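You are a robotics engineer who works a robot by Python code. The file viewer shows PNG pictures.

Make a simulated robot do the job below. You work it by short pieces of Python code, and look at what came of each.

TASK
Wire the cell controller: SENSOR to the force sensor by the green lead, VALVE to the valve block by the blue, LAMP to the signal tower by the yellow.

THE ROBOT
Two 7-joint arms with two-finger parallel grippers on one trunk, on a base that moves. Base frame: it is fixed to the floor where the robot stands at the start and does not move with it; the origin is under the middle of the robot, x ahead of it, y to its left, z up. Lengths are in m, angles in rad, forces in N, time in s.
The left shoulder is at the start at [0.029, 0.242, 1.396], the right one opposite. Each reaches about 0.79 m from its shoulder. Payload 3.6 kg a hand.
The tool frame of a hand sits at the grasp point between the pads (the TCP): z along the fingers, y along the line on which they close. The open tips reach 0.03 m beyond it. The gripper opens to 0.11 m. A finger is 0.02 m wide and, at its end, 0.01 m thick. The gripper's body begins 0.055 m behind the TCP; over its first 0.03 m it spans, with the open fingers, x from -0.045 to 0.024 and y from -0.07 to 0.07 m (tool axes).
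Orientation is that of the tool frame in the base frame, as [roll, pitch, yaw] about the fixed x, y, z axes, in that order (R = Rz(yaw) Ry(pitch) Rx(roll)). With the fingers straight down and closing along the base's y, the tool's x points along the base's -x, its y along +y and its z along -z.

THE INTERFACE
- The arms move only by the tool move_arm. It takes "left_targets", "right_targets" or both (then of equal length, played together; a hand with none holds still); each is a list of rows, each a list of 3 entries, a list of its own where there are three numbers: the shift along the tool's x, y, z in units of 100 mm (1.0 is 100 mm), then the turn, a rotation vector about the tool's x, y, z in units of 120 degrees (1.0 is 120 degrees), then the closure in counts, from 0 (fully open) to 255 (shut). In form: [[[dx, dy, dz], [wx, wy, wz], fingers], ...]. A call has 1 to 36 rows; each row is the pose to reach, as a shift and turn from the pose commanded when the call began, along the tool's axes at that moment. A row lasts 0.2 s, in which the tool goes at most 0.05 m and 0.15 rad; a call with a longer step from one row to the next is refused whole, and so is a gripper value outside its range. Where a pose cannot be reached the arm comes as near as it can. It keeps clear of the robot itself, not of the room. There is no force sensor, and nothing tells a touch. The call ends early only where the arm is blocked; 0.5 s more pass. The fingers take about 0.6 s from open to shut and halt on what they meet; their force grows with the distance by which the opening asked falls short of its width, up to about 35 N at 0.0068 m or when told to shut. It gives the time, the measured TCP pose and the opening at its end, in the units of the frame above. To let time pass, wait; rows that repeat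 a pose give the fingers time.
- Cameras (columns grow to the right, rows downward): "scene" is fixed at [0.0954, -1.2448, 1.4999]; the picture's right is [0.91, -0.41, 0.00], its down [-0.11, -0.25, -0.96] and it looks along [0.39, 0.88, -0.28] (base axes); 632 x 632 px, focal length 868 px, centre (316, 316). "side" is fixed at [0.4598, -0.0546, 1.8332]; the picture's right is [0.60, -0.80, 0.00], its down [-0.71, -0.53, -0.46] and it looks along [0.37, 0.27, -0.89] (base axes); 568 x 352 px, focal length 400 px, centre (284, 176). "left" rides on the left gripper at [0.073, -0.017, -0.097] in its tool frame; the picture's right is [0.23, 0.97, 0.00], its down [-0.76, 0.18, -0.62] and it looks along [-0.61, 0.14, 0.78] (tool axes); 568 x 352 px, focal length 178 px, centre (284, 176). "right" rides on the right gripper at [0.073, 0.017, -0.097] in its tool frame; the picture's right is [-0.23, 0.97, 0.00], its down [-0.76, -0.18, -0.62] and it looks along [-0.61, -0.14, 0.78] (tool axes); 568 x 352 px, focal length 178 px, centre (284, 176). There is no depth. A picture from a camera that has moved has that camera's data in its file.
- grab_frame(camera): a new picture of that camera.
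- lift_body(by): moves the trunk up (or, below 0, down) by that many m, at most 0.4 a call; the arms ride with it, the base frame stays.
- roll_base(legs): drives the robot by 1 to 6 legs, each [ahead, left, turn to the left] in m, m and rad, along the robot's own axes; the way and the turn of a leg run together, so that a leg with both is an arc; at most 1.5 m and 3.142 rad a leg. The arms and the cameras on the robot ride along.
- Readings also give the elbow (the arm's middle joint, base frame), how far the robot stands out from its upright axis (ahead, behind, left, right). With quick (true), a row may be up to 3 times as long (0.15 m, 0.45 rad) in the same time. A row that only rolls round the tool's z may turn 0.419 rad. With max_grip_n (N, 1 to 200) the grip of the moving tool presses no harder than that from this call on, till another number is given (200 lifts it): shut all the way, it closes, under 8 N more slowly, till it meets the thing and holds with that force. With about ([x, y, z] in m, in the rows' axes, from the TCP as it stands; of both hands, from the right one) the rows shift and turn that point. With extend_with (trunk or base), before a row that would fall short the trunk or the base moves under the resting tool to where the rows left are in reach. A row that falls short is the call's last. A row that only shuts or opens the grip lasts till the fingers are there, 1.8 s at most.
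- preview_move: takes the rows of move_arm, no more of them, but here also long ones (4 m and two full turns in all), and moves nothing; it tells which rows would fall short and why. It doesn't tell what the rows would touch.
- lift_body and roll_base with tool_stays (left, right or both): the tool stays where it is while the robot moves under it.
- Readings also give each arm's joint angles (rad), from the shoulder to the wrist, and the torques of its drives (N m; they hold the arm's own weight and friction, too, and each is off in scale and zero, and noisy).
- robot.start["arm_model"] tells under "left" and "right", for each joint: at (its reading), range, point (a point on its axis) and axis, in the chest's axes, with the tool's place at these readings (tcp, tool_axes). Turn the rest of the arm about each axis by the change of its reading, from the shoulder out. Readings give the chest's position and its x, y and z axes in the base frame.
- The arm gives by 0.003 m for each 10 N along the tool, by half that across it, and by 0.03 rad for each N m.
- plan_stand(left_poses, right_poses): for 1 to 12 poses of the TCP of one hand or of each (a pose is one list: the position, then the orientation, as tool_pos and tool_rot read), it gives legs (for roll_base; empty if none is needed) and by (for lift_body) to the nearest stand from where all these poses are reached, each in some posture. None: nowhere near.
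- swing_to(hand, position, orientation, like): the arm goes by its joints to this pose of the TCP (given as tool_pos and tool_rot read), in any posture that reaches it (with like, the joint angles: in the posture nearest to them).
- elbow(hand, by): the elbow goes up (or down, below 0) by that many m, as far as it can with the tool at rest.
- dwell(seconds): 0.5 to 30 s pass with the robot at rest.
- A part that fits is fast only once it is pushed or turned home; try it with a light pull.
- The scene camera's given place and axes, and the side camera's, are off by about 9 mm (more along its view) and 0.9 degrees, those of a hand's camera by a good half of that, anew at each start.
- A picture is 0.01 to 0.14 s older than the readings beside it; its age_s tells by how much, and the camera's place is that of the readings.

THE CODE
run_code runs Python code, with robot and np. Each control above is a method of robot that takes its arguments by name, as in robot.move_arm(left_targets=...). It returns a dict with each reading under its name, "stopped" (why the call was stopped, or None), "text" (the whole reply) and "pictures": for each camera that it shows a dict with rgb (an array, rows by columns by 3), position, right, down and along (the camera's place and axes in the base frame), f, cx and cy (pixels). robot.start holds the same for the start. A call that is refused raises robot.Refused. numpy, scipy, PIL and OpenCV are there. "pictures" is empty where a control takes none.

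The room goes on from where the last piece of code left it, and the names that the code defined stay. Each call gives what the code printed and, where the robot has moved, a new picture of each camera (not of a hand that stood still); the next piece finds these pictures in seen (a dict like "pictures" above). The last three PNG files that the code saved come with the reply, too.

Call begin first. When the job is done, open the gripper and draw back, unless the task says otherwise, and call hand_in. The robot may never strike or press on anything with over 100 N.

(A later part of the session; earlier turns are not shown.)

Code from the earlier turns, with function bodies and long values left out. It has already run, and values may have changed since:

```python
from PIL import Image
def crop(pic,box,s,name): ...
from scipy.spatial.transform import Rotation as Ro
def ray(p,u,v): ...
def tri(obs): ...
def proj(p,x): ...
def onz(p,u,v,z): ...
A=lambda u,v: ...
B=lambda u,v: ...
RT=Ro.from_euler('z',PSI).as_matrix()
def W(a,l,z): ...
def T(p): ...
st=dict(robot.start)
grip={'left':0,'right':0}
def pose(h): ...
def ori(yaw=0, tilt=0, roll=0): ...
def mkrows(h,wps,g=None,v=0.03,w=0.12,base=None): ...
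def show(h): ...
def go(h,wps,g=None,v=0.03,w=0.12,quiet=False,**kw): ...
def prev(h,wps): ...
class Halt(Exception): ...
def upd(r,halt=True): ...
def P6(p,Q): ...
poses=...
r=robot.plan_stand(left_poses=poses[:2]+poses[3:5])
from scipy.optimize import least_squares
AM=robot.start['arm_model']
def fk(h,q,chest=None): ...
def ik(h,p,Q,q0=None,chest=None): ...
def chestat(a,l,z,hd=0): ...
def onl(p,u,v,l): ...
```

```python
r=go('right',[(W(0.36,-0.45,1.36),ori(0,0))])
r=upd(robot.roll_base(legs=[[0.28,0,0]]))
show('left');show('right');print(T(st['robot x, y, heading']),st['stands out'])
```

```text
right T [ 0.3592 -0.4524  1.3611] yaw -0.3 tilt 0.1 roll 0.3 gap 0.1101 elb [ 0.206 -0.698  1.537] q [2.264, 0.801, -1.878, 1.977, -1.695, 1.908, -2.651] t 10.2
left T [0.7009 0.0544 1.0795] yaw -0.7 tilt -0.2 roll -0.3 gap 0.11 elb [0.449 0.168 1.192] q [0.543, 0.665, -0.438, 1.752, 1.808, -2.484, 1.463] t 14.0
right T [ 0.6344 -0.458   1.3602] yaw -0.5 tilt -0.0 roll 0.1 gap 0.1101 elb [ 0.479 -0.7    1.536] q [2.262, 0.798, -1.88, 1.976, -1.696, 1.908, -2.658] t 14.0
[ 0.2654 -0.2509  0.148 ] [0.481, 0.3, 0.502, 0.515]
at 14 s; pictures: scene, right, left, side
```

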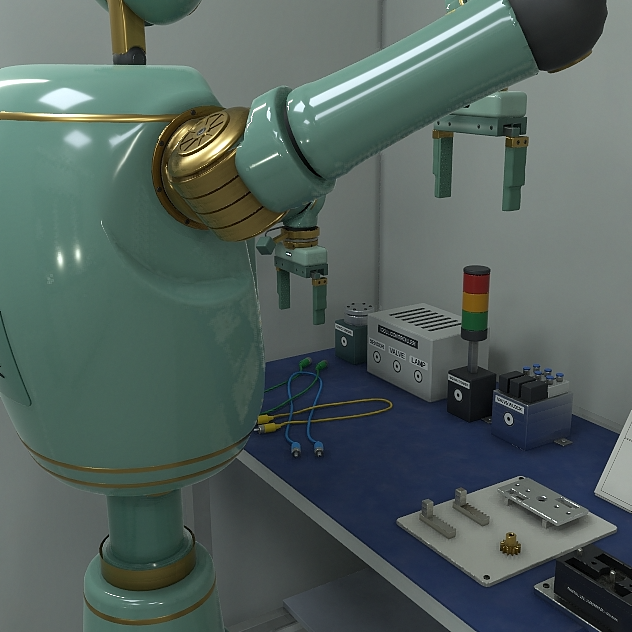

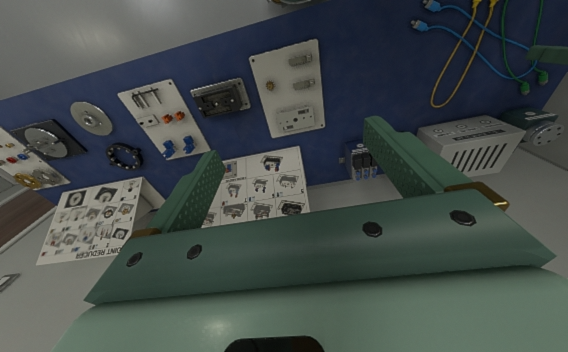

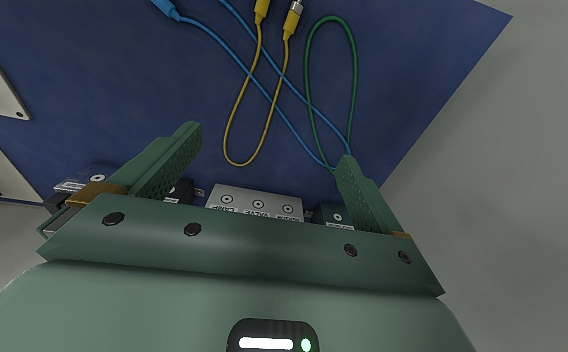

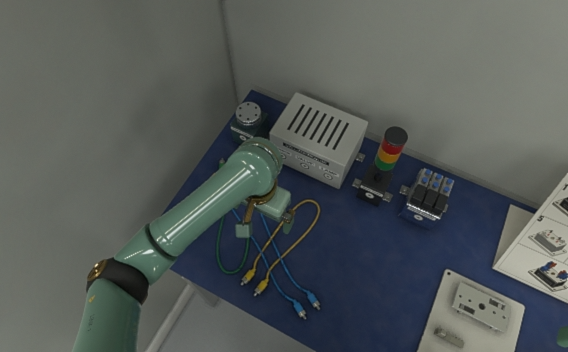

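```python
r=upd(robot.lift_body(by=-0.13,tool_stays='left'))
show('left');show('right');print(st['robot x, y, heading'],st['stands out'],T(st['chest position']),st['chest axes'])
views=[]
def snap(cam='left',tag=None):
    r=robot.grab_frame(camera=cam);upd(r)
    p=dict(r['pictures'][cam])
    if cam in('left','right'): p['tool']=pose(cam)
    p['cam']=cam;p['tag']=tag;views.append(p);return p
def big(p,name,box=None,s=2.5,flip=False):
    box=box or (0,0,p['rgb'].shape[1],p['rgb'].shape[0])
    im=Image.fromarray(p['rgb']).crop(box);im=im.resize((int(im.width*s),int(im.height*s)),Image.BICUBIC)
    if flip: im=im.rotate(180)
    im.save(name)
r=go('left',[(W(0.74,0.05,1.02),ori(0,30))])
p=snap();print(r.keys());big(p,'a.png')
```

```text
left T [0.7008 0.0544 1.0796] yaw -0.7 tilt -0.2 roll -0.3 gap 0.11 elb [0.493 0.229 1.166] q [1.012, 0.942, -0.719, 1.936, 2.388, -2.599, 1.85] t 16.5
right T [ 0.6345 -0.4578  1.2319] yaw -0.5 tilt -0.0 roll 0.1 gap 0.1101 elb [ 0.503 -0.717  1.382] q [2.213, 0.852, -1.702, 2.058, -1.794, 2.035, -2.627] t 16.5
[0.3031, -0.2036, 0.148] [0.486, 0.3, 0.561, 0.523] [ 0.2943 -0.2525  1.2694] [[0.9851, 0.1495, -0.0846], [-0.1501, 0.9887, 0.0], [0.0836, 0.0127, 0.9964]]
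left T [0.7387 0.0493 1.019 ] yaw -0.2 tilt 29.8 roll 0.0 gap 0.11 elb [0.427 0.185 1.043] q [0.419, 0.7, -0.239, 2.135, 1.321, -2.096, 1.248] t 18.0
dict_keys(['stopped', 'text', 'time_s', 'left_tool_pos', 'left_tool_rot', 'left_finger_gap', 'left_joint angles', 'left_joint torques', 'left_elbow', 'right_tool_pos', 'right_tool_rot', 'right_finger_gap', 'right_joint angles', 'right_joint torques', 'right_elbow', "left joints allow a turn about the tool's z of", 'trunk travel left (down, up)', 'robot x, y, heading', 'stands out', 'chest position', 'chest axes', 'pictures'])
at 18 s; pictures: scene, right, left, side, a.png
```

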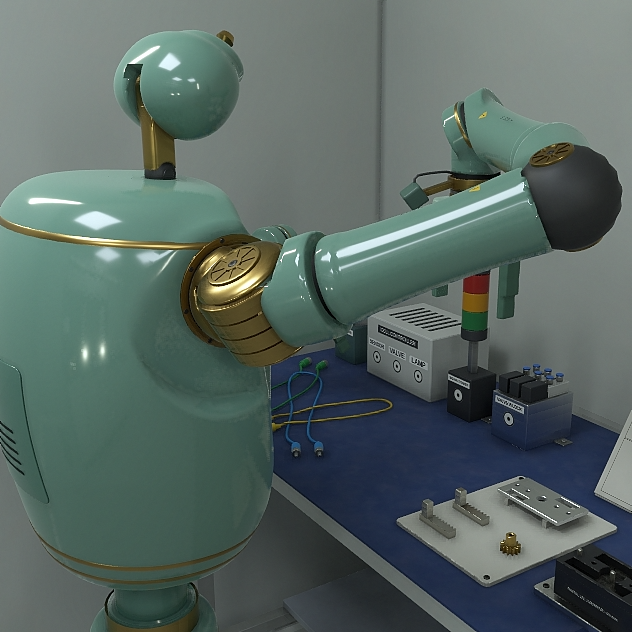

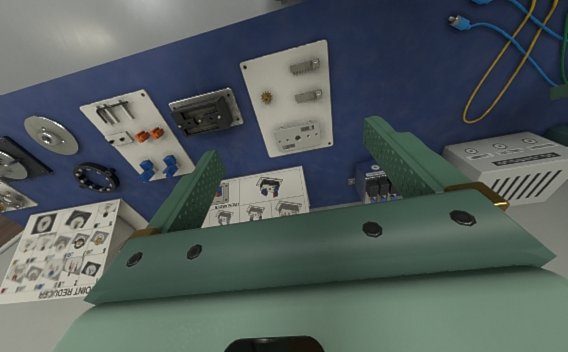

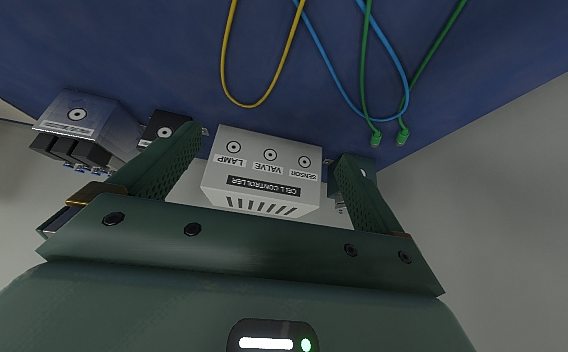

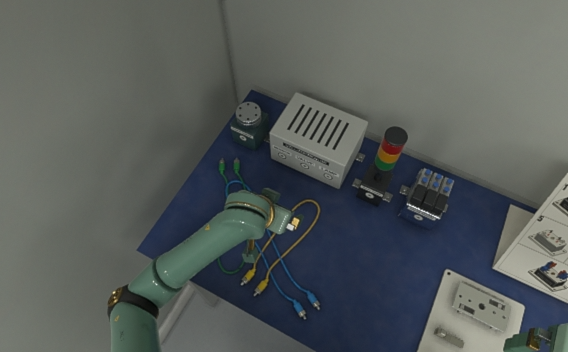

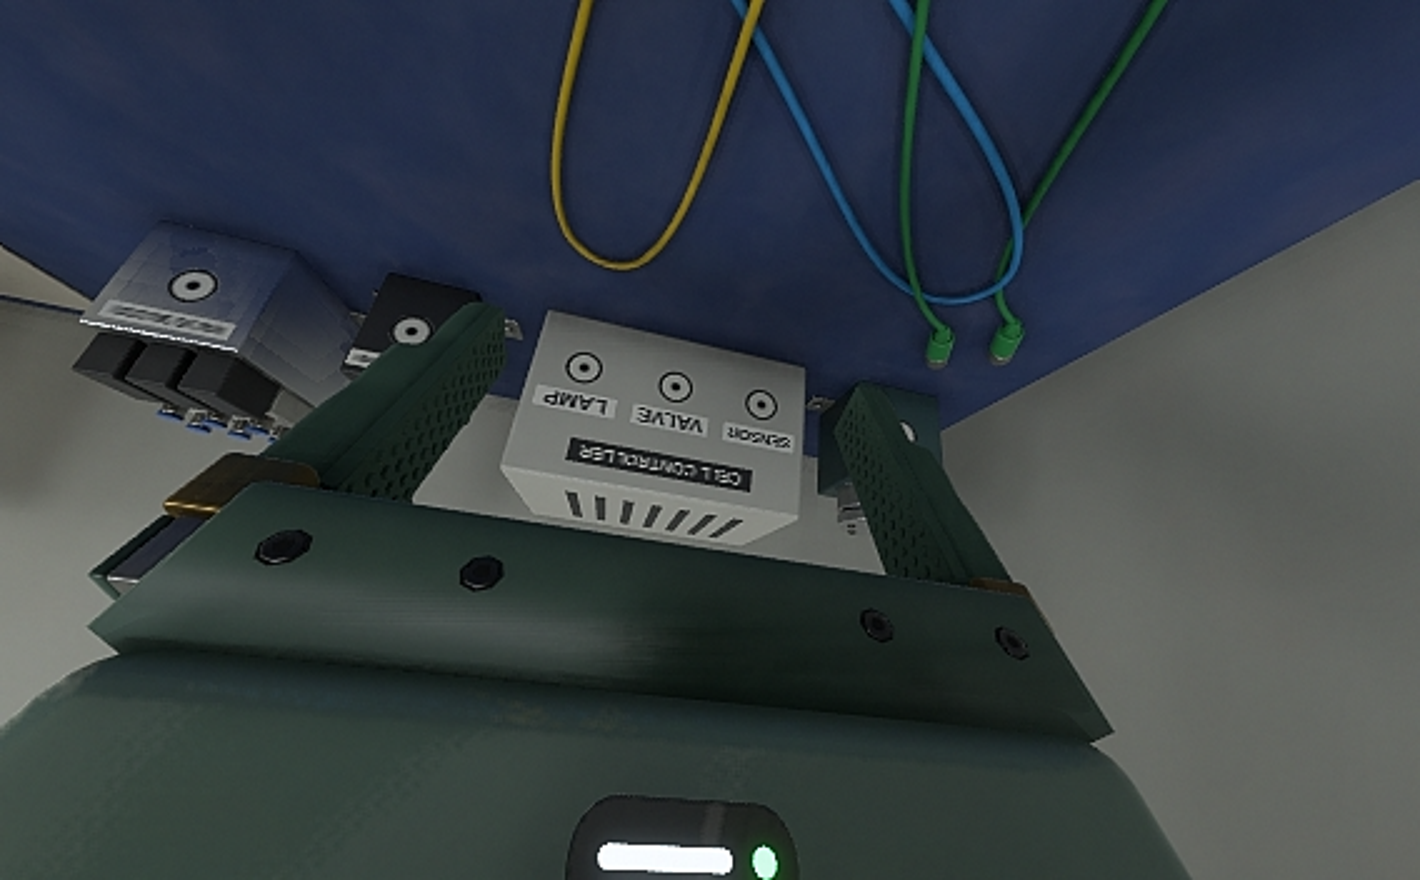

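```python
cmd={'left':None,'right':None};resid={'left':[],'right':[]}
def go(h,wps,g=None,v=0.03,w=0.12,quiet=False,hold=0,**kw):
    base=cmd[h] if cmd[h] is not None else pose(h)
    wps=[(np.array(p),Q) for p,Q in wps]
    rows=mkrows(h,wps,g,v,w,base)
    rows+=[rows[-1]]*hold
    assert len(rows)<=36,len(rows)
    Ql=base[1]
    for p,Q in wps: Ql=Ql if Q is None else Q
    r=robot.move_arm(**{h+'_targets':rows},**kw)
    if g is not None: grip[h]=g
    cmd[h]=None
    upd(r)
    pm,Qm=pose(h);e=T(pm-wps[-1][0]);er=T(Ro.from_matrix(Qm@Ql.T).as_rotvec())
    cmd[h]=(wps[-1][0],Ql)
    resid[h].append(np.r_[e,er])
    if not quiet: show(h);print('   err mm',(e*1000).round(1),'deg',np.degrees(er).round(2))
    if 'short' in r['text']:
        print(r['text']);cmd[h]=None;raise Halt()
    return r
for a,l,z,yw,tl,ro in [(0.80,0.05,0.98,0,35,0),(0.84,0.05,0.95,0,40,0),(0.82,0.12,0.98,-20,30,0),(0.80,0.18,1.0,0,30,0),(0.85,0.22,0.97,0,30,0),(0.82,0.15,1.0,20,25,10),(0.82,0.0,1.0,20,20,-15),(0.85,-0.02,0.96,0,30,0)]:
    go('left',[(W(a,l,z),ori(yw,tl,ro))]);snap()
big(views[2],'a.png');big(views[5],'b.png')
```

```text
left T [0.8012 0.0503 0.9792] yaw 0.1 tilt 35.0 roll 0.3 gap 0.11 elb [0.444 0.157 1.029] q [0.463, 0.59, -0.29, 1.885, 1.007, -1.768, 0.972] t 19.1
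   err mm [ 1.2  0.3 -0.8] deg [0.31 0.05 0.14]
left T [0.8429 0.0491 0.9486] yaw 0.3 tilt 40.2 roll 0.2 gap 0.11 elb [0.452 0.14  1.025] q [0.489, 0.539, -0.335, 1.7, 0.81, -1.471, 0.817] t 19.9
   err mm [ 2.9 -0.9 -1.4] deg [ 0.16 -0.16  0.34]
left T [0.8211 0.1228 0.9814] yaw -19.6 tilt 30.4 roll 0.4 gap 0.11 elb [0.45  0.201 1.077] q [0.571, 0.782, -0.283, 1.609, 1.389, -1.607, 0.389] t 21.1
   err mm [1.1 2.8 1.4] deg [ 0.23 -0.47  0.42]
left T [0.7994 0.1798 1.0027] yaw 0.3 tilt 30.4 roll 0.0 gap 0.11 elb [0.427 0.224 1.093] q [0.485, 0.885, -0.19, 1.698, 1.323, -1.653, 0.738] t 22.1
   err mm [-0.6 -0.2  2.7] deg [ 0.03 -0.42  0.28]
left T [0.851  0.2205 0.9717] yaw 0.1 tilt 30.4 roll 0.1 gap 0.11 elb [0.469 0.199 1.09 ] q [0.661, 0.777, -0.237, 1.318, 1.237, -1.511, 0.443] t 23.7
   err mm [1.  0.5 1.7] deg [ 0.08 -0.37  0.08]
left T [0.8204 0.1505 1.0015] yaw 20.3 tilt 25.3 roll 10.1 gap 0.11 elb [0.489 0.173 1.08 ] q [0.717, 0.672, -0.382, 1.609, 1.152, -2.122, 1.295] t 25.5
   err mm [0.4 0.5 1.5] deg [ 0.21 -0.28  0.25]
left T [ 0.8202 -0.0001  0.9993] yaw 20.3 tilt 20.3 roll -14.9 gap 0.11 elb [0.498 0.116 1.045] q [0.672, 0.466, -0.337, 1.728, 1.285, -2.063, 1.52] t 27.4
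   err mm [ 0.2 -0.1 -0.7] deg [ 0.19 -0.25  0.4 ]
left T [ 0.8517 -0.0181  0.9621] yaw 0.1 tilt 30.0 roll 0.3 gap 0.11 elb [0.508 0.105 1.048] q [0.709, 0.44, -0.522, 1.6, 0.974, -1.784, 1.054] t 28.6
   err mm [1.7 1.9 2.1] deg [0.33 0.03 0.11]
at 29 s; pictures: scene, left, side, a.png, b.png
```

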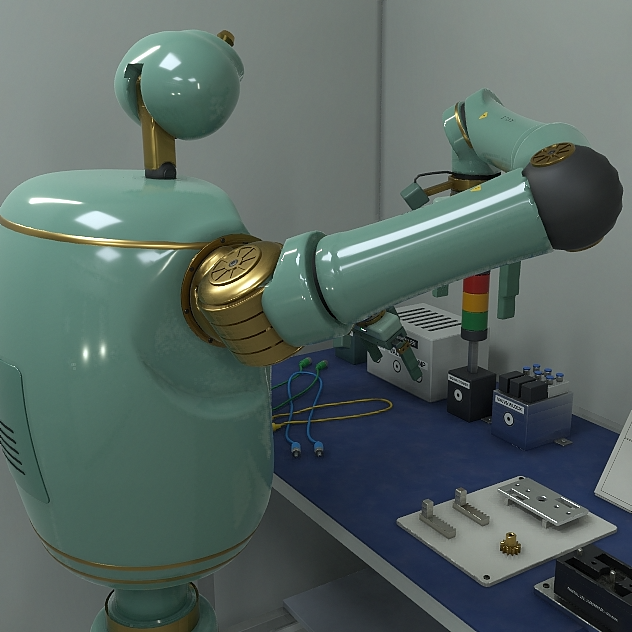

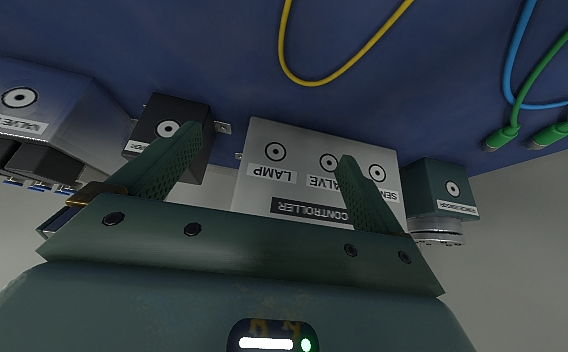

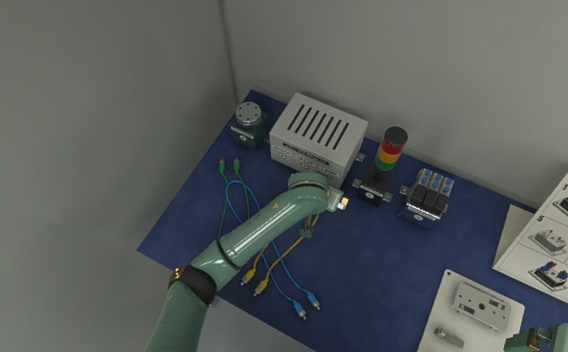

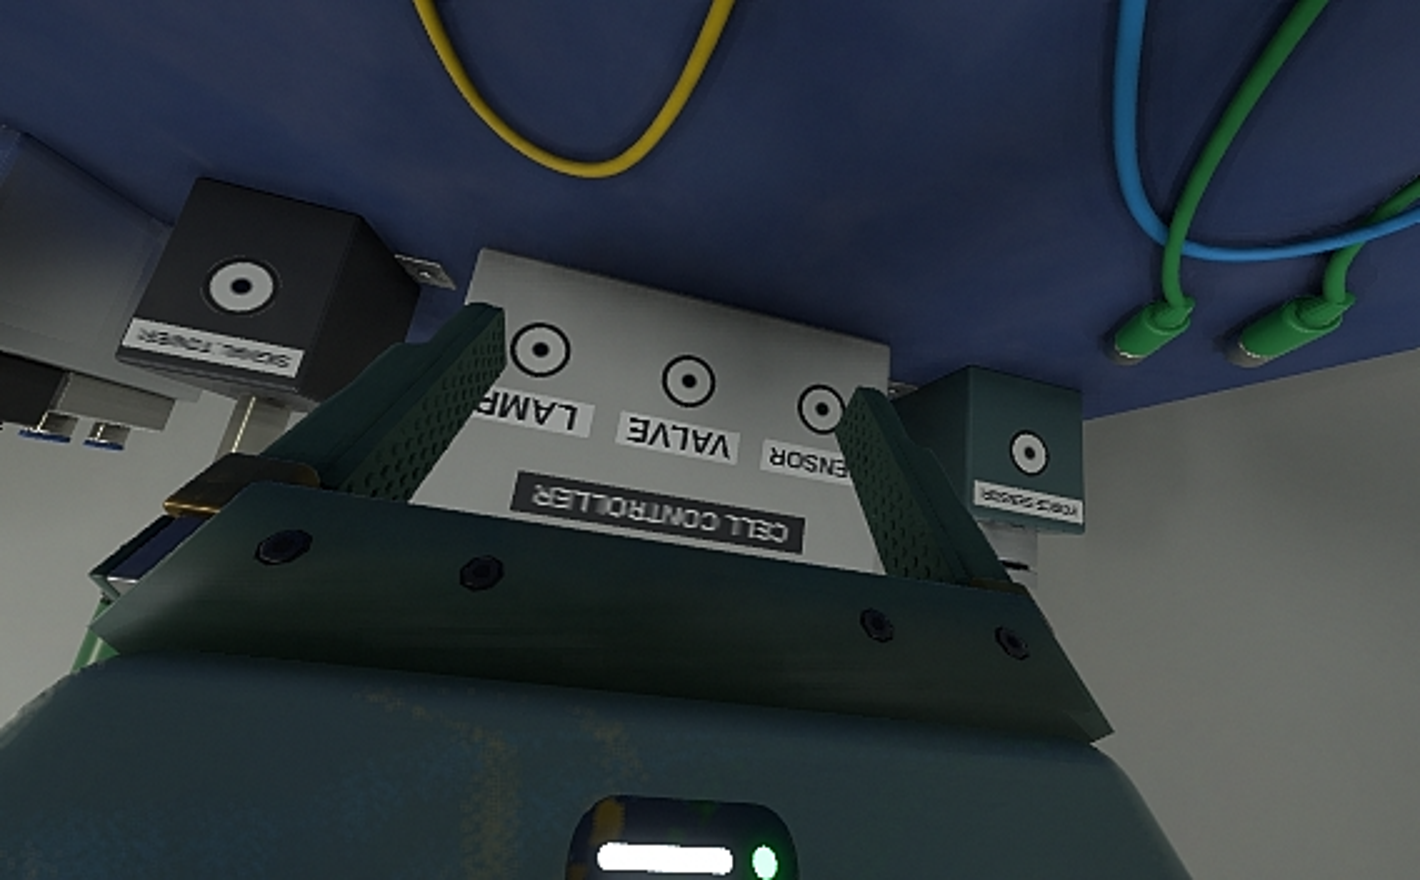

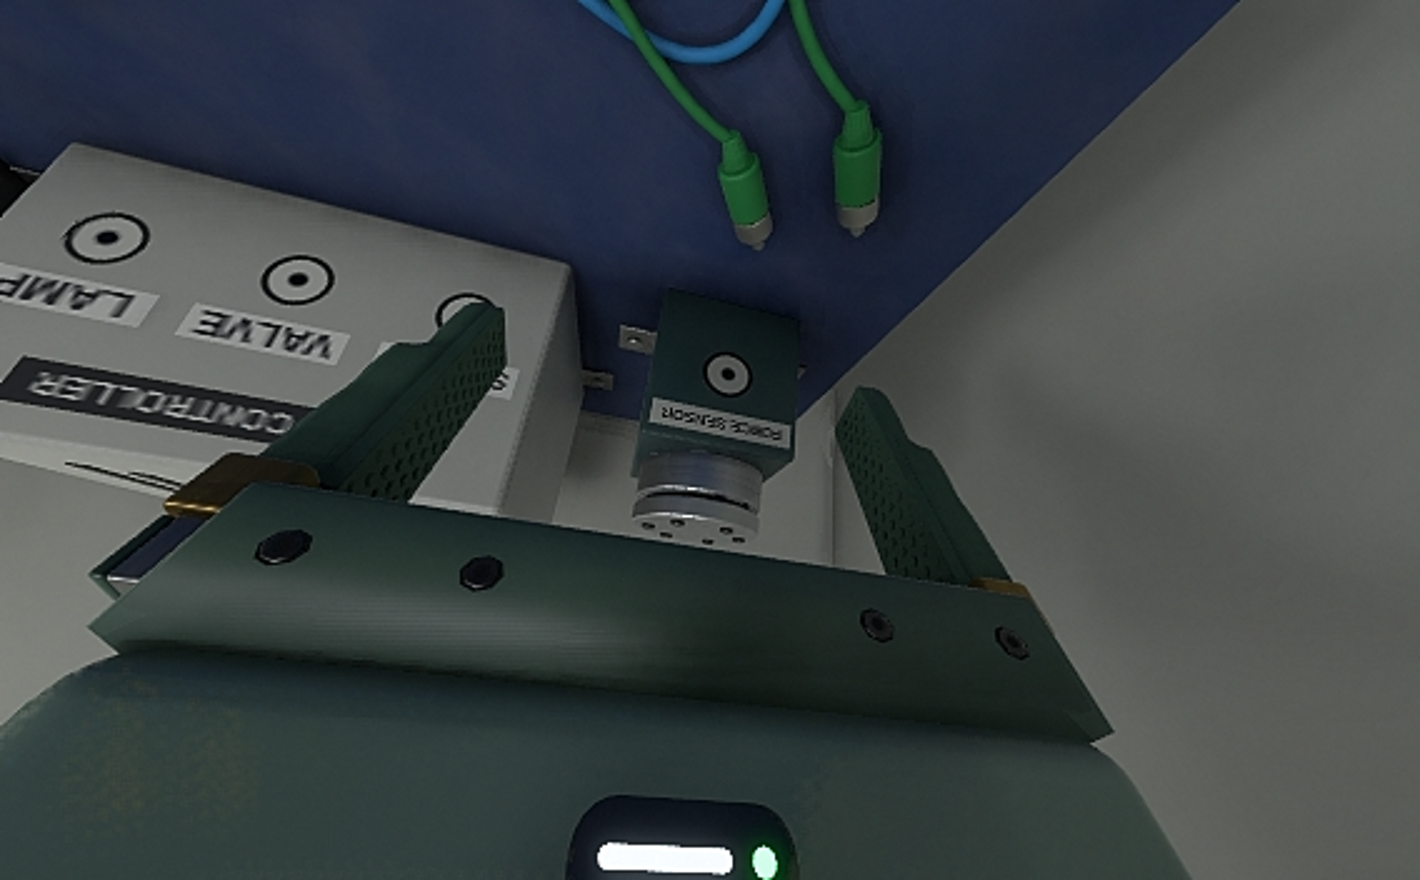

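```python
lst=[(0.74,0.05,1.02,0,30,0),(0.80,0.05,0.98,0,35,0),(0.84,0.05,0.95,0,40,0),(0.82,0.12,0.98,-20,30,0),(0.80,0.18,1.0,0,30,0),(0.85,0.22,0.97,0,30,0),(0.82,0.15,1.0,20,25,10),(0.82,0.0,1.0,20,20,-15),(0.85,-0.02,0.96,0,30,0)]
for v_,x in zip(views,lst): v_['cmd']=(W(*x[:3]),ori(*x[3:]))
def snap(cam='left',tag=None):
    r=robot.grab_frame(camera=cam);upd(r)
    p=dict(r['pictures'][cam])
    if cam in('left','right'): p['tool']=pose(cam);p['cmd']=cmd[cam] or pose(cam)
    p['cam']=cam;p['tag']=tag;views.append(p);return p
for a,l,z,yw,tl,ro in [(0.85,-0.13,0.96,0,30,0),(0.83,-0.2,0.98,-25,30,0),(0.84,-0.25,0.96,-10,35,0),(0.80,-0.1,1.02,-35,25,0),(0.76,-0.05,1.02,-10,0,0),(0.68,-0.08,0.97,-20,0,0),(0.66,0.02,0.96,0,0,0)]:
    go('left',[(W(a,l,z),ori(yw,tl,ro))]);snap()
big(views[-2],'a.png');big(views[-1],'b.png');big(views[-5],'c.png')
```

```text
left T [ 0.8531 -0.1254  0.9616] yaw 0.5 tilt 30.0 roll 0.3 gap 0.11 elb [0.534 0.034 1.041] q [0.77, 0.206, -0.632, 1.52, 0.843, -1.868, 1.215] t 29.9
   err mm [3.1 4.6 1.6] deg [0.33 0.04 0.45]
left T [ 0.8325 -0.1988  0.9813] yaw -24.9 tilt 30.0 roll 0.5 gap 0.11 elb [0.541 0.021 1.046] q [0.81, 0.175, -0.705, 1.56, 1.007, -1.819, 0.89] t 31.2
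   err mm [2.5 1.2 1.3] deg [ 0.45 -0.17  0.09]
left T [ 0.8413 -0.2468  0.9607] yaw -9.9 tilt 35.4 roll 0.2 gap 0.11 elb [ 0.536 -0.03   1.042] q [0.792, 0.019, -0.782, 1.435, 0.668, -1.714, 1.159] t 32.5
   err mm [1.3 3.2 0.7] deg [ 0.14 -0.44  0.09]
left T [ 0.8013 -0.1005  1.0222] yaw -35.0 tilt 25.2 roll 0.3 gap 0.11 elb [0.53  0.1   1.062] q [0.791, 0.422, -0.553, 1.777, 1.436, -2.07, 0.792] t 34.1
   err mm [ 1.3 -0.5  2.2] deg [ 0.16 -0.37  0.  ]
left T [ 0.7622 -0.0502  1.0221] yaw -9.5 tilt 0.2 roll 0.3 gap 0.11 elb [0.556 0.138 1.13 ] q [1.065, 0.585, -0.887, 1.665, 2.035, -2.456, 1.627] t 35.7
   err mm [ 2.2 -0.2  2.1] deg [ 0.29 -0.22  0.52]
left T [ 0.6818 -0.0786  0.97  ] yaw -19.7 tilt 0.1 roll 0.3 gap 0.11 elb [0.518 0.151 1.086] q [0.846, 0.621, -0.908, 1.96, 1.925, -2.419, 1.621] t 36.9
   err mm [1.8 1.4 0. ] deg [ 0.26 -0.22  0.31]
left T [0.6623 0.0203 0.9613] yaw 0.2 tilt 0.2 roll -0.0 gap 0.11 elb [0.454 0.215 1.099] q [0.656, 0.888, -0.71, 2.046, 1.868, -2.258, 1.667] t 38.1
   err mm [2.3 0.3 1.3] deg [-0.03 -0.17  0.21]
at 38 s; pictures: scene, left, side, a.png, b.png, c.png
```

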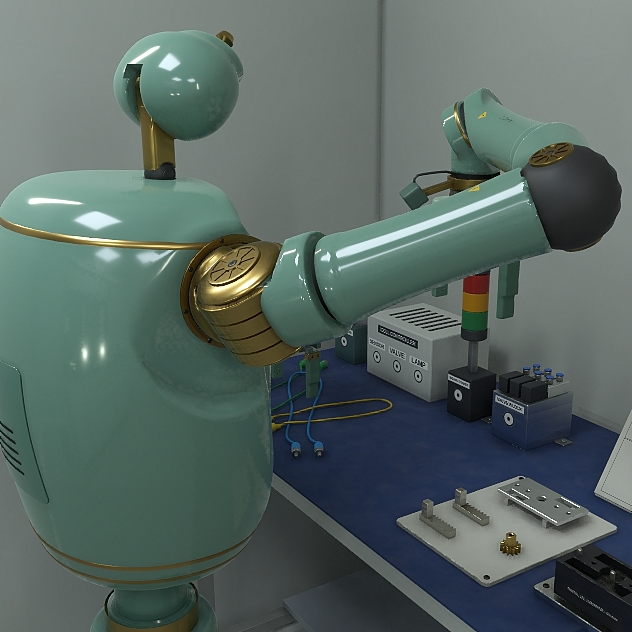

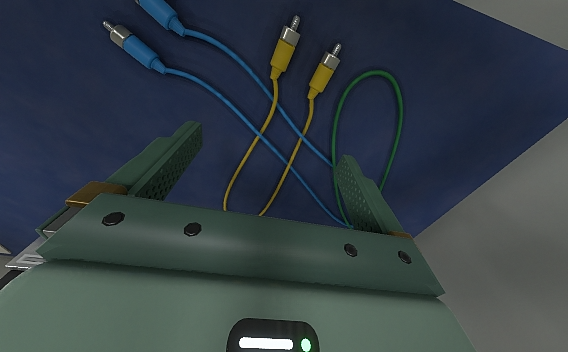

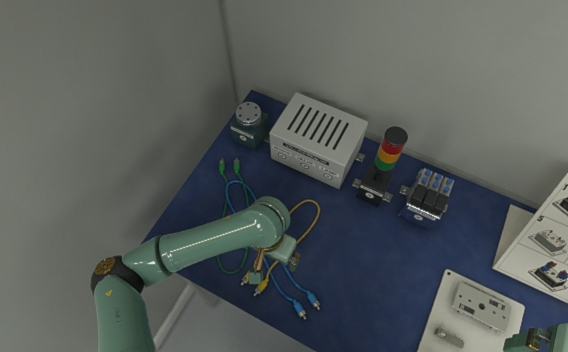

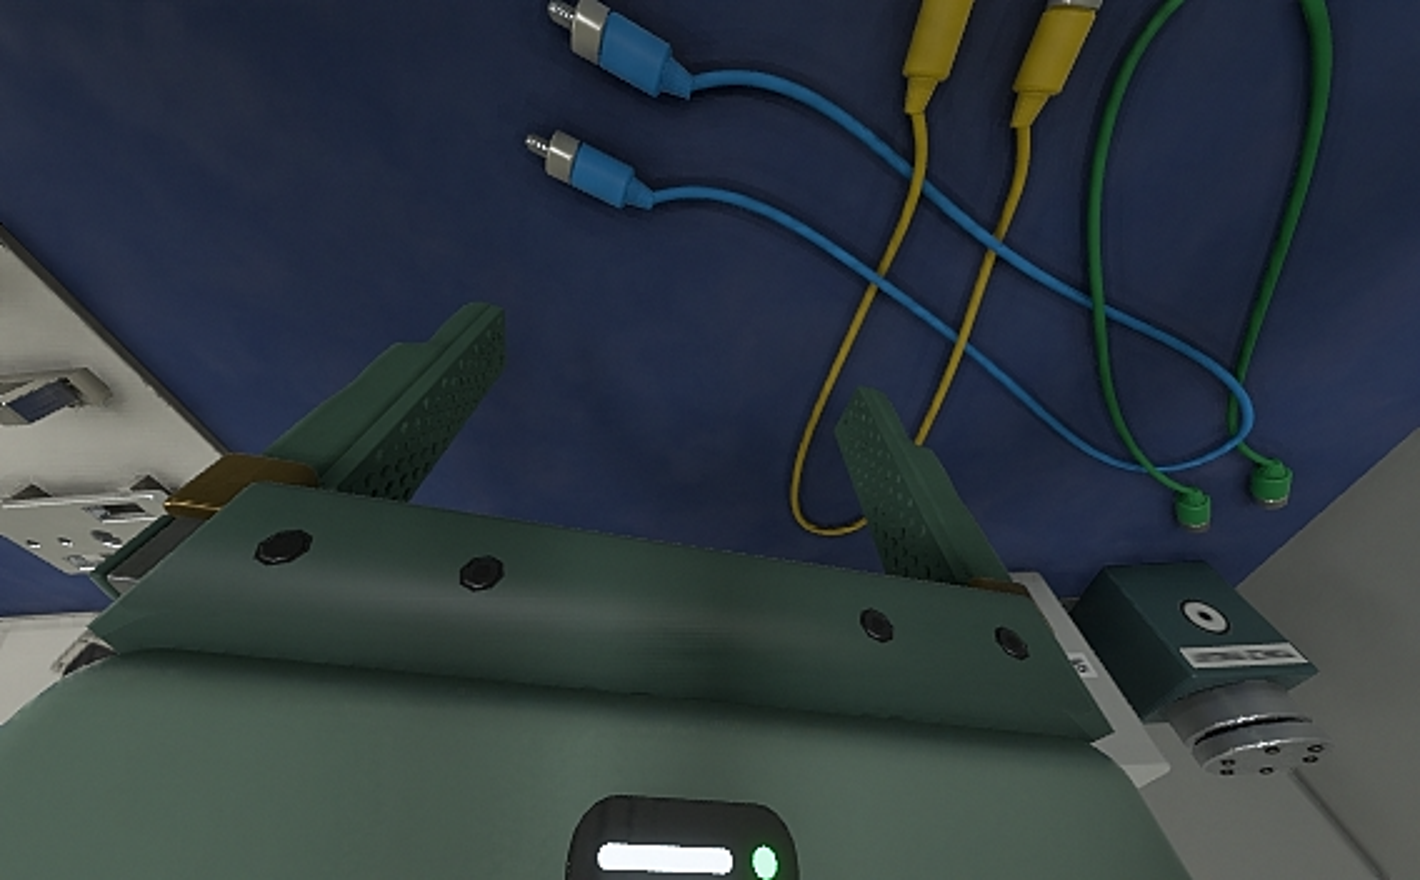

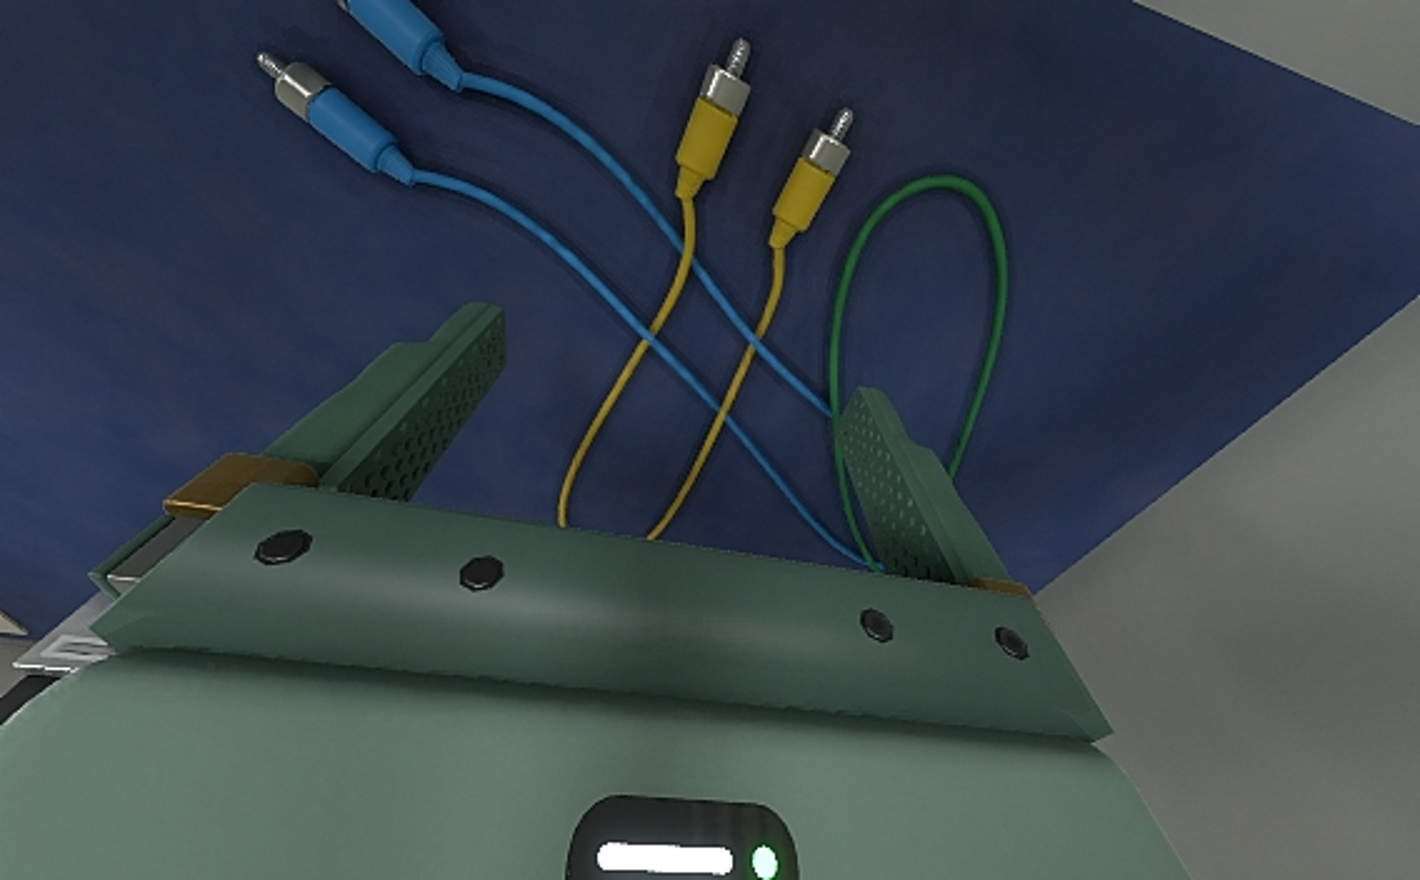

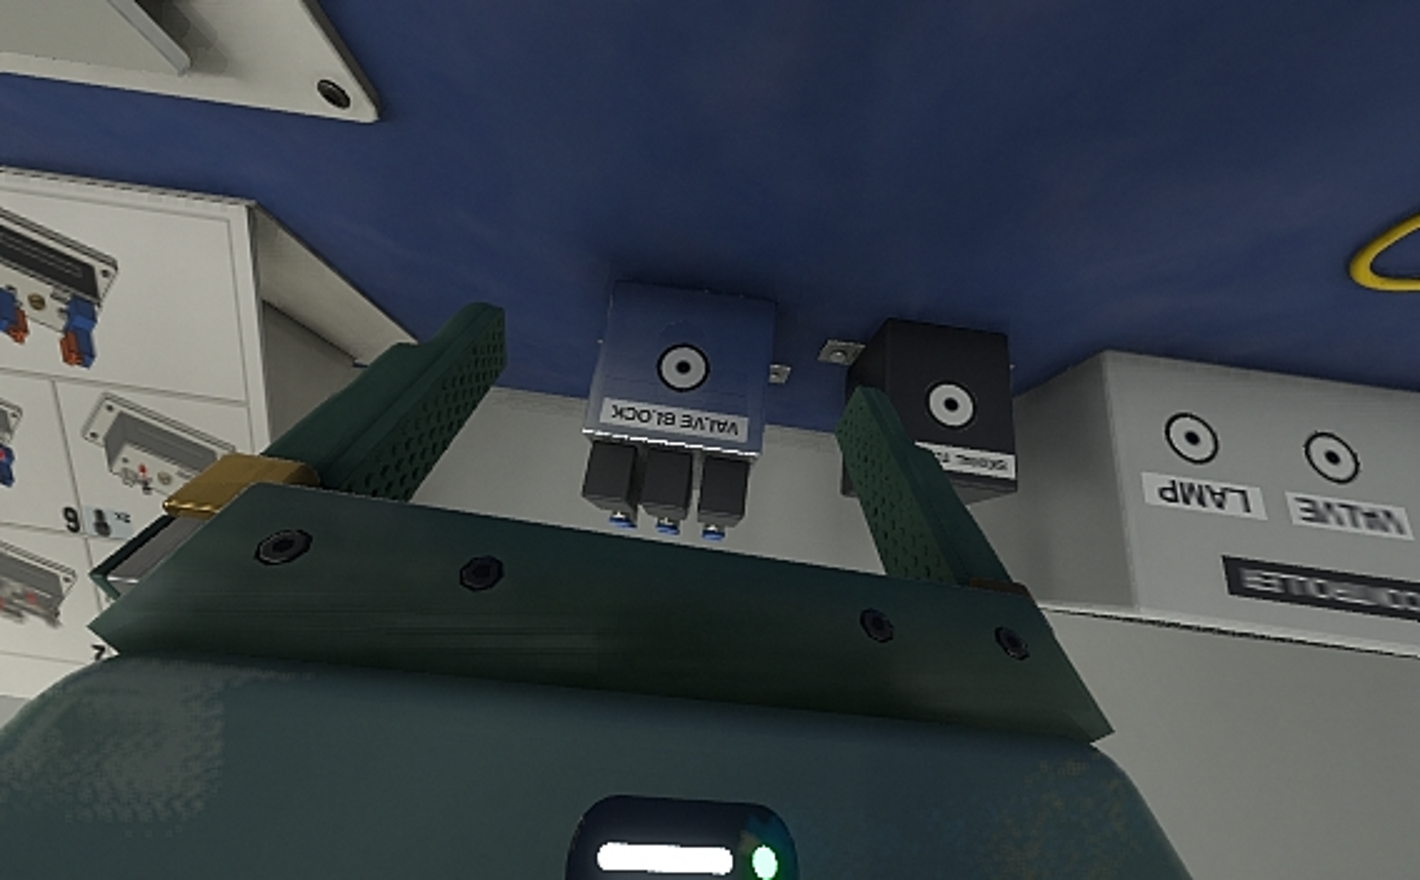

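```python
import cv2
# nominal mount from readings
def mount(p):
    tp,tQ=p['tool'];return tQ.T@(p['position']-tp),tQ.T@np.array([p['right'],p['down'],p['along']]).T
ms=[mount(v_) for v_ in views]
M0p=np.mean([m[0] for m in ms],0);M0R=Ro.from_matrix([m[1] for m in ms]).mean().as_matrix()
print(M0p,np.std([m[0] for m in ms],0),M0R)
MP,MR=M0p.copy(),M0R.copy()
def cam_at(tp,tQ,rgb=None,mp=None,mr=None):
    mp=MP if mp is None else mp;mr=MR if mr is None else mr
    C=tQ@mr;return dict(position=tp+tQ@mp,right=C[:,0],down=C[:,1],along=C[:,2],f=177.5,cx=284.,cy=176.,rgb=rgb)
def projN(p,X):
    d=np.asarray(X)-p['position'];z=d@p['along']
    return np.stack([p['cx']+p['f']*(d@p['right'])/z,p['cy']+p['f']*(d@p['down'])/z],-1)
def rect(p,o,ex,ey,nx,ny,res):
    gx,gy=np.meshgrid((np.arange(nx)-(nx-1)/2)*res,(np.arange(ny)-(ny-1)/2)*res)
    X=o+gx[...,None]*ex+gy[...,None]*ey
    uv=projN(p,X).astype(np.float32)-0.5
    bad=((X-p['position'])@p['along'])<0.01;uv[bad]=-100
    return cv2.remap(p['rgb'],uv[...,0],uv[...,1],cv2.INTER_CUBIC)
SK={'fs':W(0.928,0.232,0.913),'SENSOR':W(0.928,0.112,0.913),'VALVE':W(0.928,0.046,0.913),'LAMP':W(0.928,-0.021,0.913),'tower':W(0.928,-0.137,0.913),'vb':W(0.928,-0.266,0.913)}
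EX,EY=W(0,-1,0),W(0,0,-1)
res=0.00025
gx,gy=np.meshgrid(np.arange(-54,55)*res,np.arange(-54,55)*res);rr=np.hypot(gx,gy)
tm=np.where(rr<0.004,0,np.where(rr<0.0118,1,0)).astype(np.float32);tm=cv2.GaussianBlur(tm,(0,0),3);mk=(rr<0.0132).astype(np.float32)
def detsock(c,X,n=221):
    im=rect(c,X,EX,EY,n,n,res);g=im.astype(np.float32).mean(2)
    sc=cv2.matchTemplate(g,tm,cv2.TM_CCOEFF_NORMED,mask=mk);sc[~np.isfinite(sc)]=-1;sc[sc>1.001]=-1
    j,i=np.unravel_index(np.argmax(sc),sc.shape)
    dx=(i-(sc.shape[1]-1)/2)*res;dy=(j-(sc.shape[0]-1)/2)*res
    return X+dx*EX+dy*EY,sc[j,i],im,(i+54,j+54)
def detall():
    obs=[];rowsI=[]
    for vi,v_ in enumerate(views):
        if v_['cam']!='left':continue
        c=cam_at(*v_['tool'],v_['rgb']);row=[]
        for k,X in SK.items():
            Xd,s,im,ij=detsock(c,X);uv=projN(c,Xd)
            ok=s>0.8 and 8<uv[0]<560 and 8<uv[1]<340
            if ok: obs.append((vi,k,uv,s))
            im=im.copy();cv2.circle(im,(int(ij[0]),int(ij[1])),3,(0,255,0) if ok else (255,0,0),-1);cv2.putText(im,'%.2f'%s,(5,30),0,1,(255,255,0),2);row.append(im)
        rowsI.append(np.vstack(row))
    Image.fromarray(np.hstack(rowsI)).resize((len(rowsI)*100,600)).save('a.png')
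    return obs
obs=detall();print(len(obs))
```

```text
[ 0.0728 -0.017  -0.0967] [0.0007 0.0009 0.001 ] [[ 0.2271 -0.7615 -0.6071]
 [ 0.9739  0.178   0.1411]
 [ 0.0006 -0.6232  0.782 ]]
24
at 38 s; pictures: a.png
```

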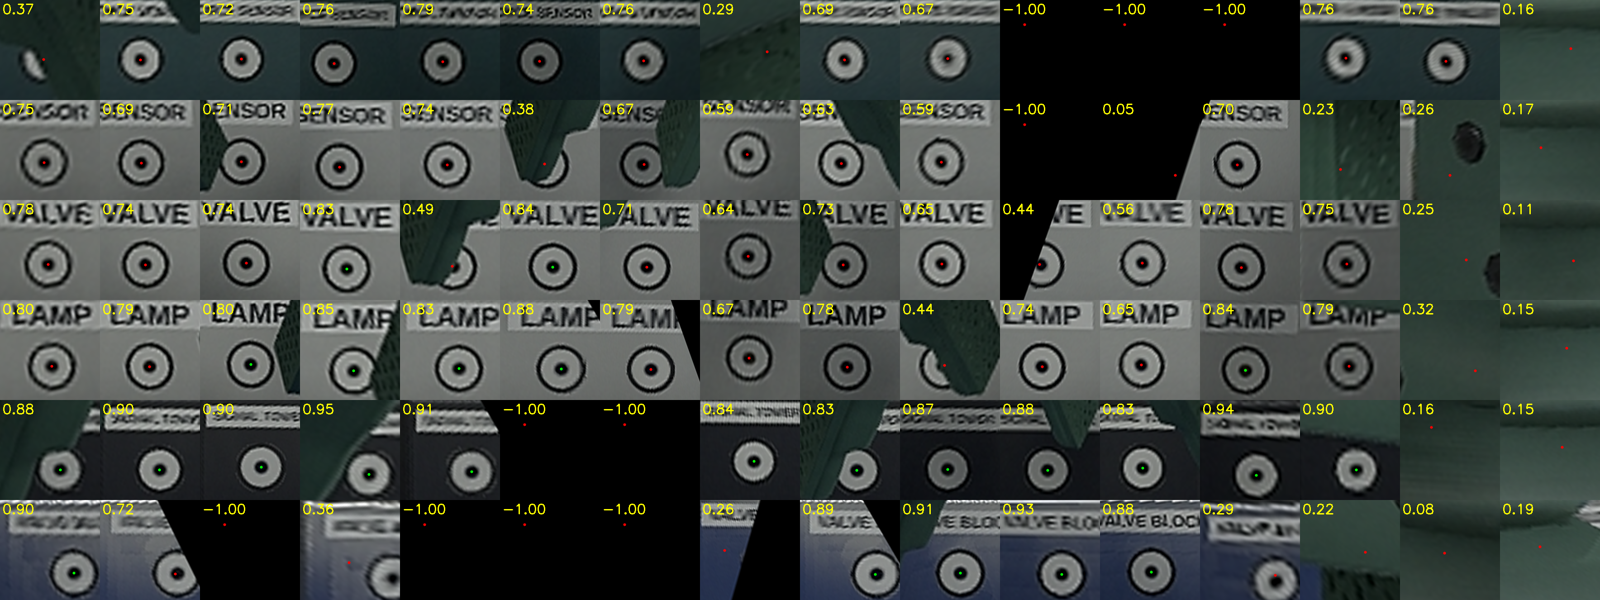

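```python
tm=np.where(rr<0.0035,0,np.where(rr<0.011,1,0)).astype(np.float32);tm=cv2.GaussianBlur(tm,(0,0),3);mk=(rr<0.0128).astype(np.float32)
M0p=np.array([0.0728,-0.017,-0.0968])
def meas(v_):
    # tool pose from tool reading and from the camera's reading, averaged
    tp,tQ=v_['tool'];C=np.array([v_['right'],v_['down'],v_['along']]).T
    Q2=Ro.from_matrix(C@M0R.T).as_matrix();p2=v_['position']-Q2@M0p
    return (tp+p2)/2,Ro.from_matrix([tQ,Q2]).mean().as_matrix(),p2,Q2
print('tool-cmd',np.std([T(v_['tool'][0]-v_['cmd'][0]) for v_ in views],0),'cam-cmd',np.std([T(meas(v_)[2]-v_['cmd'][0]) for v_ in views],0),np.mean([T(meas(v_)[0]-v_['cmd'][0]) for v_ in views],0))
print('rot',np.std([Ro.from_matrix(v_['tool'][1]@v_['cmd'][1].T).as_rotvec() for v_ in views],0),np.std([Ro.from_matrix(meas(v_)[3]@v_['cmd'][1].T).as_rotvec() for v_ in views],0))
keys=list(SK)
def BA(obs,fitf=False):
    global MP,MR
    vs=sorted(set(o[0] for o in obs));mm={i:meas(views[i]) for i in vs}
    def un(x):
        return M0p+x[:3],M0R@Ro.from_rotvec(x[3:6]).as_matrix(),x[6:24].reshape(6,3),x[24:24+6*len(vs)].reshape(-1,6),x[-2:]
    def f(x):
        mp,mr,Xs,dv,ex=un(x);r=[x[:3]/0.004,x[3:6]/0.01,(dv[:,:3]/0.0006).ravel(),(dv[:,3:]/0.002).ravel(),ex/(np.array([3,0.05]) if fitf else 1e-4)]
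        cs={i:cam_at(mm[i][0]+dv[n,:3],Ro.from_rotvec(dv[n,3:]).as_matrix()@mm[i][1],None,mp,mr) for n,i in enumerate(vs)}
        for vi,k,uv,s in obs:
            d=(projN(cs[vi],Xs[keys.index(k)])-[284,176])/177.5
            r.append((d*(177.5+ex[0])*(1+ex[1]*(d@d))+[284,176]-uv)/0.2)
        return np.concatenate(r)
    x0=np.r_[np.zeros(6),np.ravel([SK[k] for k in keys]),np.zeros(6*len(vs)+2)]
    s=least_squares(f,x0,loss='soft_l1',x_scale='jac');mp,mr,Xs,dv,ex=un(s.x)
    sd=np.sqrt(np.diag(np.linalg.inv(s.jac.T@s.jac)))
    print('mount',s.x[:6],'sd',sd[:6],'ex',ex,sd[-2:],'rms px',np.sqrt(np.mean(s.fun[-2*len(obs):]**2))*0.2,'dv',dv.std(0))
    for n,k in enumerate(keys): print(k,T(Xs[n]),sd[6+3*n:9+3*n])
    if not fitf:
        MP,MR=mp,mr
        for n,k in enumerate(keys): SK[k]=Xs[n]
        for n,i in enumerate(vs): views[i]['ba']=(mm[i][0]+dv[n,:3],Ro.from_rotvec(dv[n,3:]).as_matrix()@mm[i][1])
obs=detall();print(len(obs));BA(obs)
obs=detall();print(len(obs));BA(obs,True);BA(obs)
```

```text
tool-cmd [0.0012 0.0015 0.0013] cam-cmd [0.0013 0.0011 0.0016] [0.0013 0.0009 0.0009]
rot [0.0021 0.0034 0.0032] [0.0023 0.0034 0.0027]
63
mount [-0.0003  0.0059  0.0019 -0.0012  0.0098 -0.0042] sd [0.0009 0.0008 0.0012 0.0027 0.002  0.0014] ex [ 0. -0.] [0.0001 0.0001] rms px 0.04418105857767379 dv [0.0002 0.0003 0.0003 0.0011 0.0004 0.0007]
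fs [0.9287 0.2459 0.9054] [0.0011 0.001  0.0013]
SENSOR [0.927  0.1238 0.9052] [0.0009 0.0009 0.0012]
VALVE [0.9262 0.0559 0.905 ] [0.0009 0.0009 0.0012]
LAMP [ 0.9253 -0.0121  0.9049] [0.0009 0.0009 0.0012]
tower [ 0.9238 -0.1292  0.9046] [0.001  0.0009 0.0012]
vb [ 0.9227 -0.2595  0.9041] [0.0015 0.001  0.0013]
65
mount [-0.      0.006   0.0017 -0.0013  0.009  -0.0043] sd [0.0013 0.0009 0.0014 0.0027 0.002  0.0014] ex [ 0.2527 -0.0005] [0.7844 0.0008] rms px 0.04398648869723603 dv [0.0001 0.0004 0.0003 0.0011 0.0004 0.0006]
fs [0.9286 0.2458 0.9053] [0.0011 0.001  0.0013]
SENSOR [0.927  0.1238 0.9052] [0.001  0.0009 0.0012]
VALVE [0.9262 0.0559 0.9049] [0.0009 0.0009 0.0012]
LAMP [ 0.9252 -0.0122  0.9049] [0.0009 0.0009 0.0012]
tower [ 0.9236 -0.1292  0.9047] [0.0011 0.0009 0.0012]
vb [ 0.9215 -0.2592  0.9046] [0.0015 0.001  0.0013]
mount [-0.0003  0.0062  0.0017 -0.0009  0.0089 -0.0043] sd [0.0009 0.0008 0.0012 0.0027 0.002  0.0014] ex [ 0. -0.] [0.0001 0.0001] rms px 0.04407119621866568 dv [0.0002 0.0004 0.0003 0.0011 0.0003 0.0007]
fs [0.9288 0.2459 0.9054] [0.0011 0.001  0.0013]
SENSOR [0.927  0.1239 0.9053] [0.001  0.0009 0.0012]
VALVE [0.9262 0.0559 0.905 ] [0.0009 0.0009 0.0012]
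LAMP [ 0.9252 -0.0121  0.905 ] [0.0009 0.0009 0.0012]
tower [ 0.9236 -0.1291  0.9048] [0.0011 0.0009 0.0012]
vb [ 0.9217 -0.2591  0.9046] [0.0014 0.001  0.0013]
at 38 s; pictures: a.png
```

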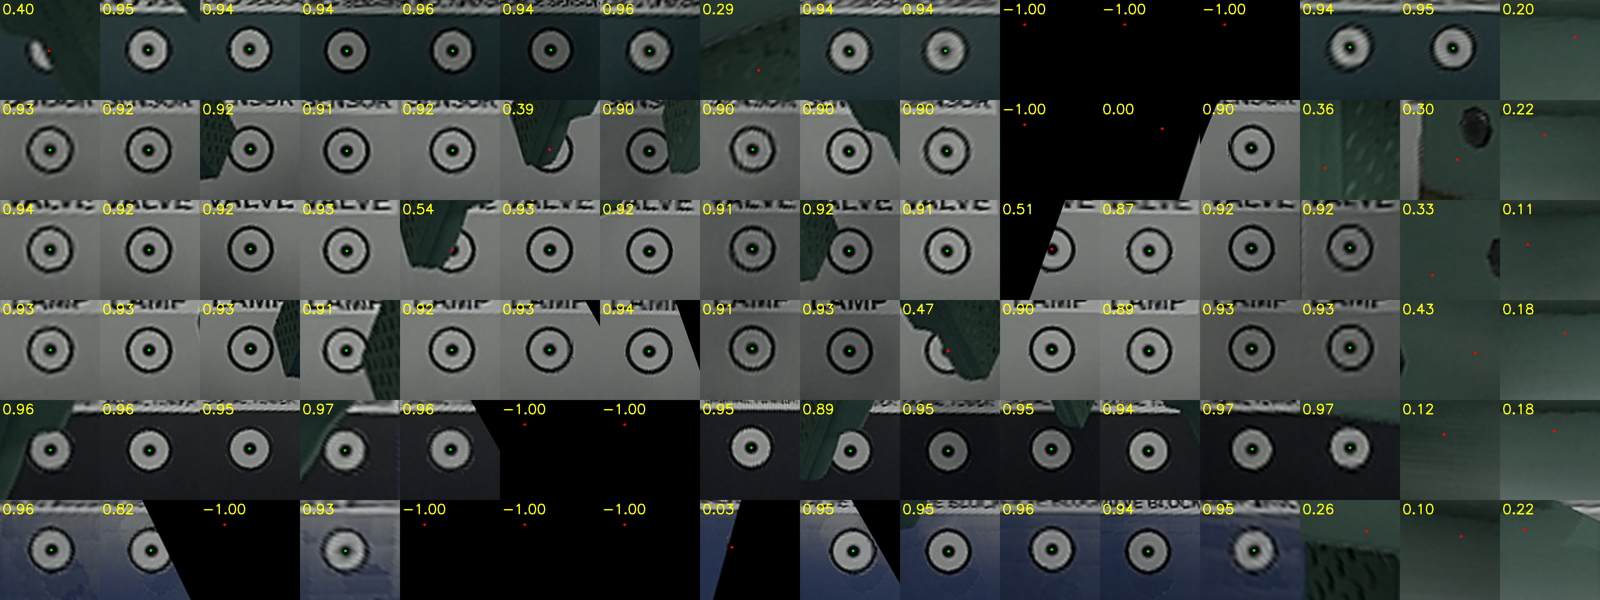

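```python
from PIL import ImageDraw
def cv(v_):
    if v_['cam']!='left': return v_
    tp,tQ=v_['ba'] if 'ba' in v_ else meas(v_)[:2]
    return cam_at(tp,tQ,v_['rgb'])
def top(c,a,l,z,wa,wl,res,name=None,grid=0.01,lab=True):
    nx,ny=int(round(wl/res)),int(round(wa/res))
    im=Image.fromarray(rect(c,W(a,l,z),W(0,-1,0),W(-1,0,0),nx,ny,res));d=ImageDraw.Draw(im,'RGBA')
    for A_ in np.arange(np.ceil((a-wa/2)/grid),np.floor((a+wa/2)/grid)+1)*grid:
        y=(a-A_)/res+(ny-1)/2;d.line([(0,y),(nx,y)],fill=(255,255,255,45));d.text((2,y-11),'%.3f'%A_,fill=(255,255,0,255))
    for L_ in np.arange(np.ceil((l-wl/2)/grid),np.floor((l+wl/2)/grid)+1)*grid:
        x=(l-L_)/res+(nx-1)/2;d.line([(x,0),(x,ny)],fill=(255,255,255,45));d.text((x+2,2),'%.3f'%L_,fill=(255,255,0,255))
    if name: im.save(name)
    return im
def hcat(ims,name):
    o=Image.new('RGB',(sum(i.width for i in ims),max(i.height for i in ims)));x=0
    for i in ims:o.paste(i,(x,0));x+=i.width
    o.save(name)
hcat([top(cv(views[i]),0.845,0.245,0.869,0.12,0.09,0.0002) for i in (4,5,6)],'a.png')
hcat([top(cv(views[i]),0.62,-0.04,0.869,0.16,0.26,0.00035) for i in (14,15)],'b.png')
```

```text
at 38 s; pictures: a.png, b.png
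```

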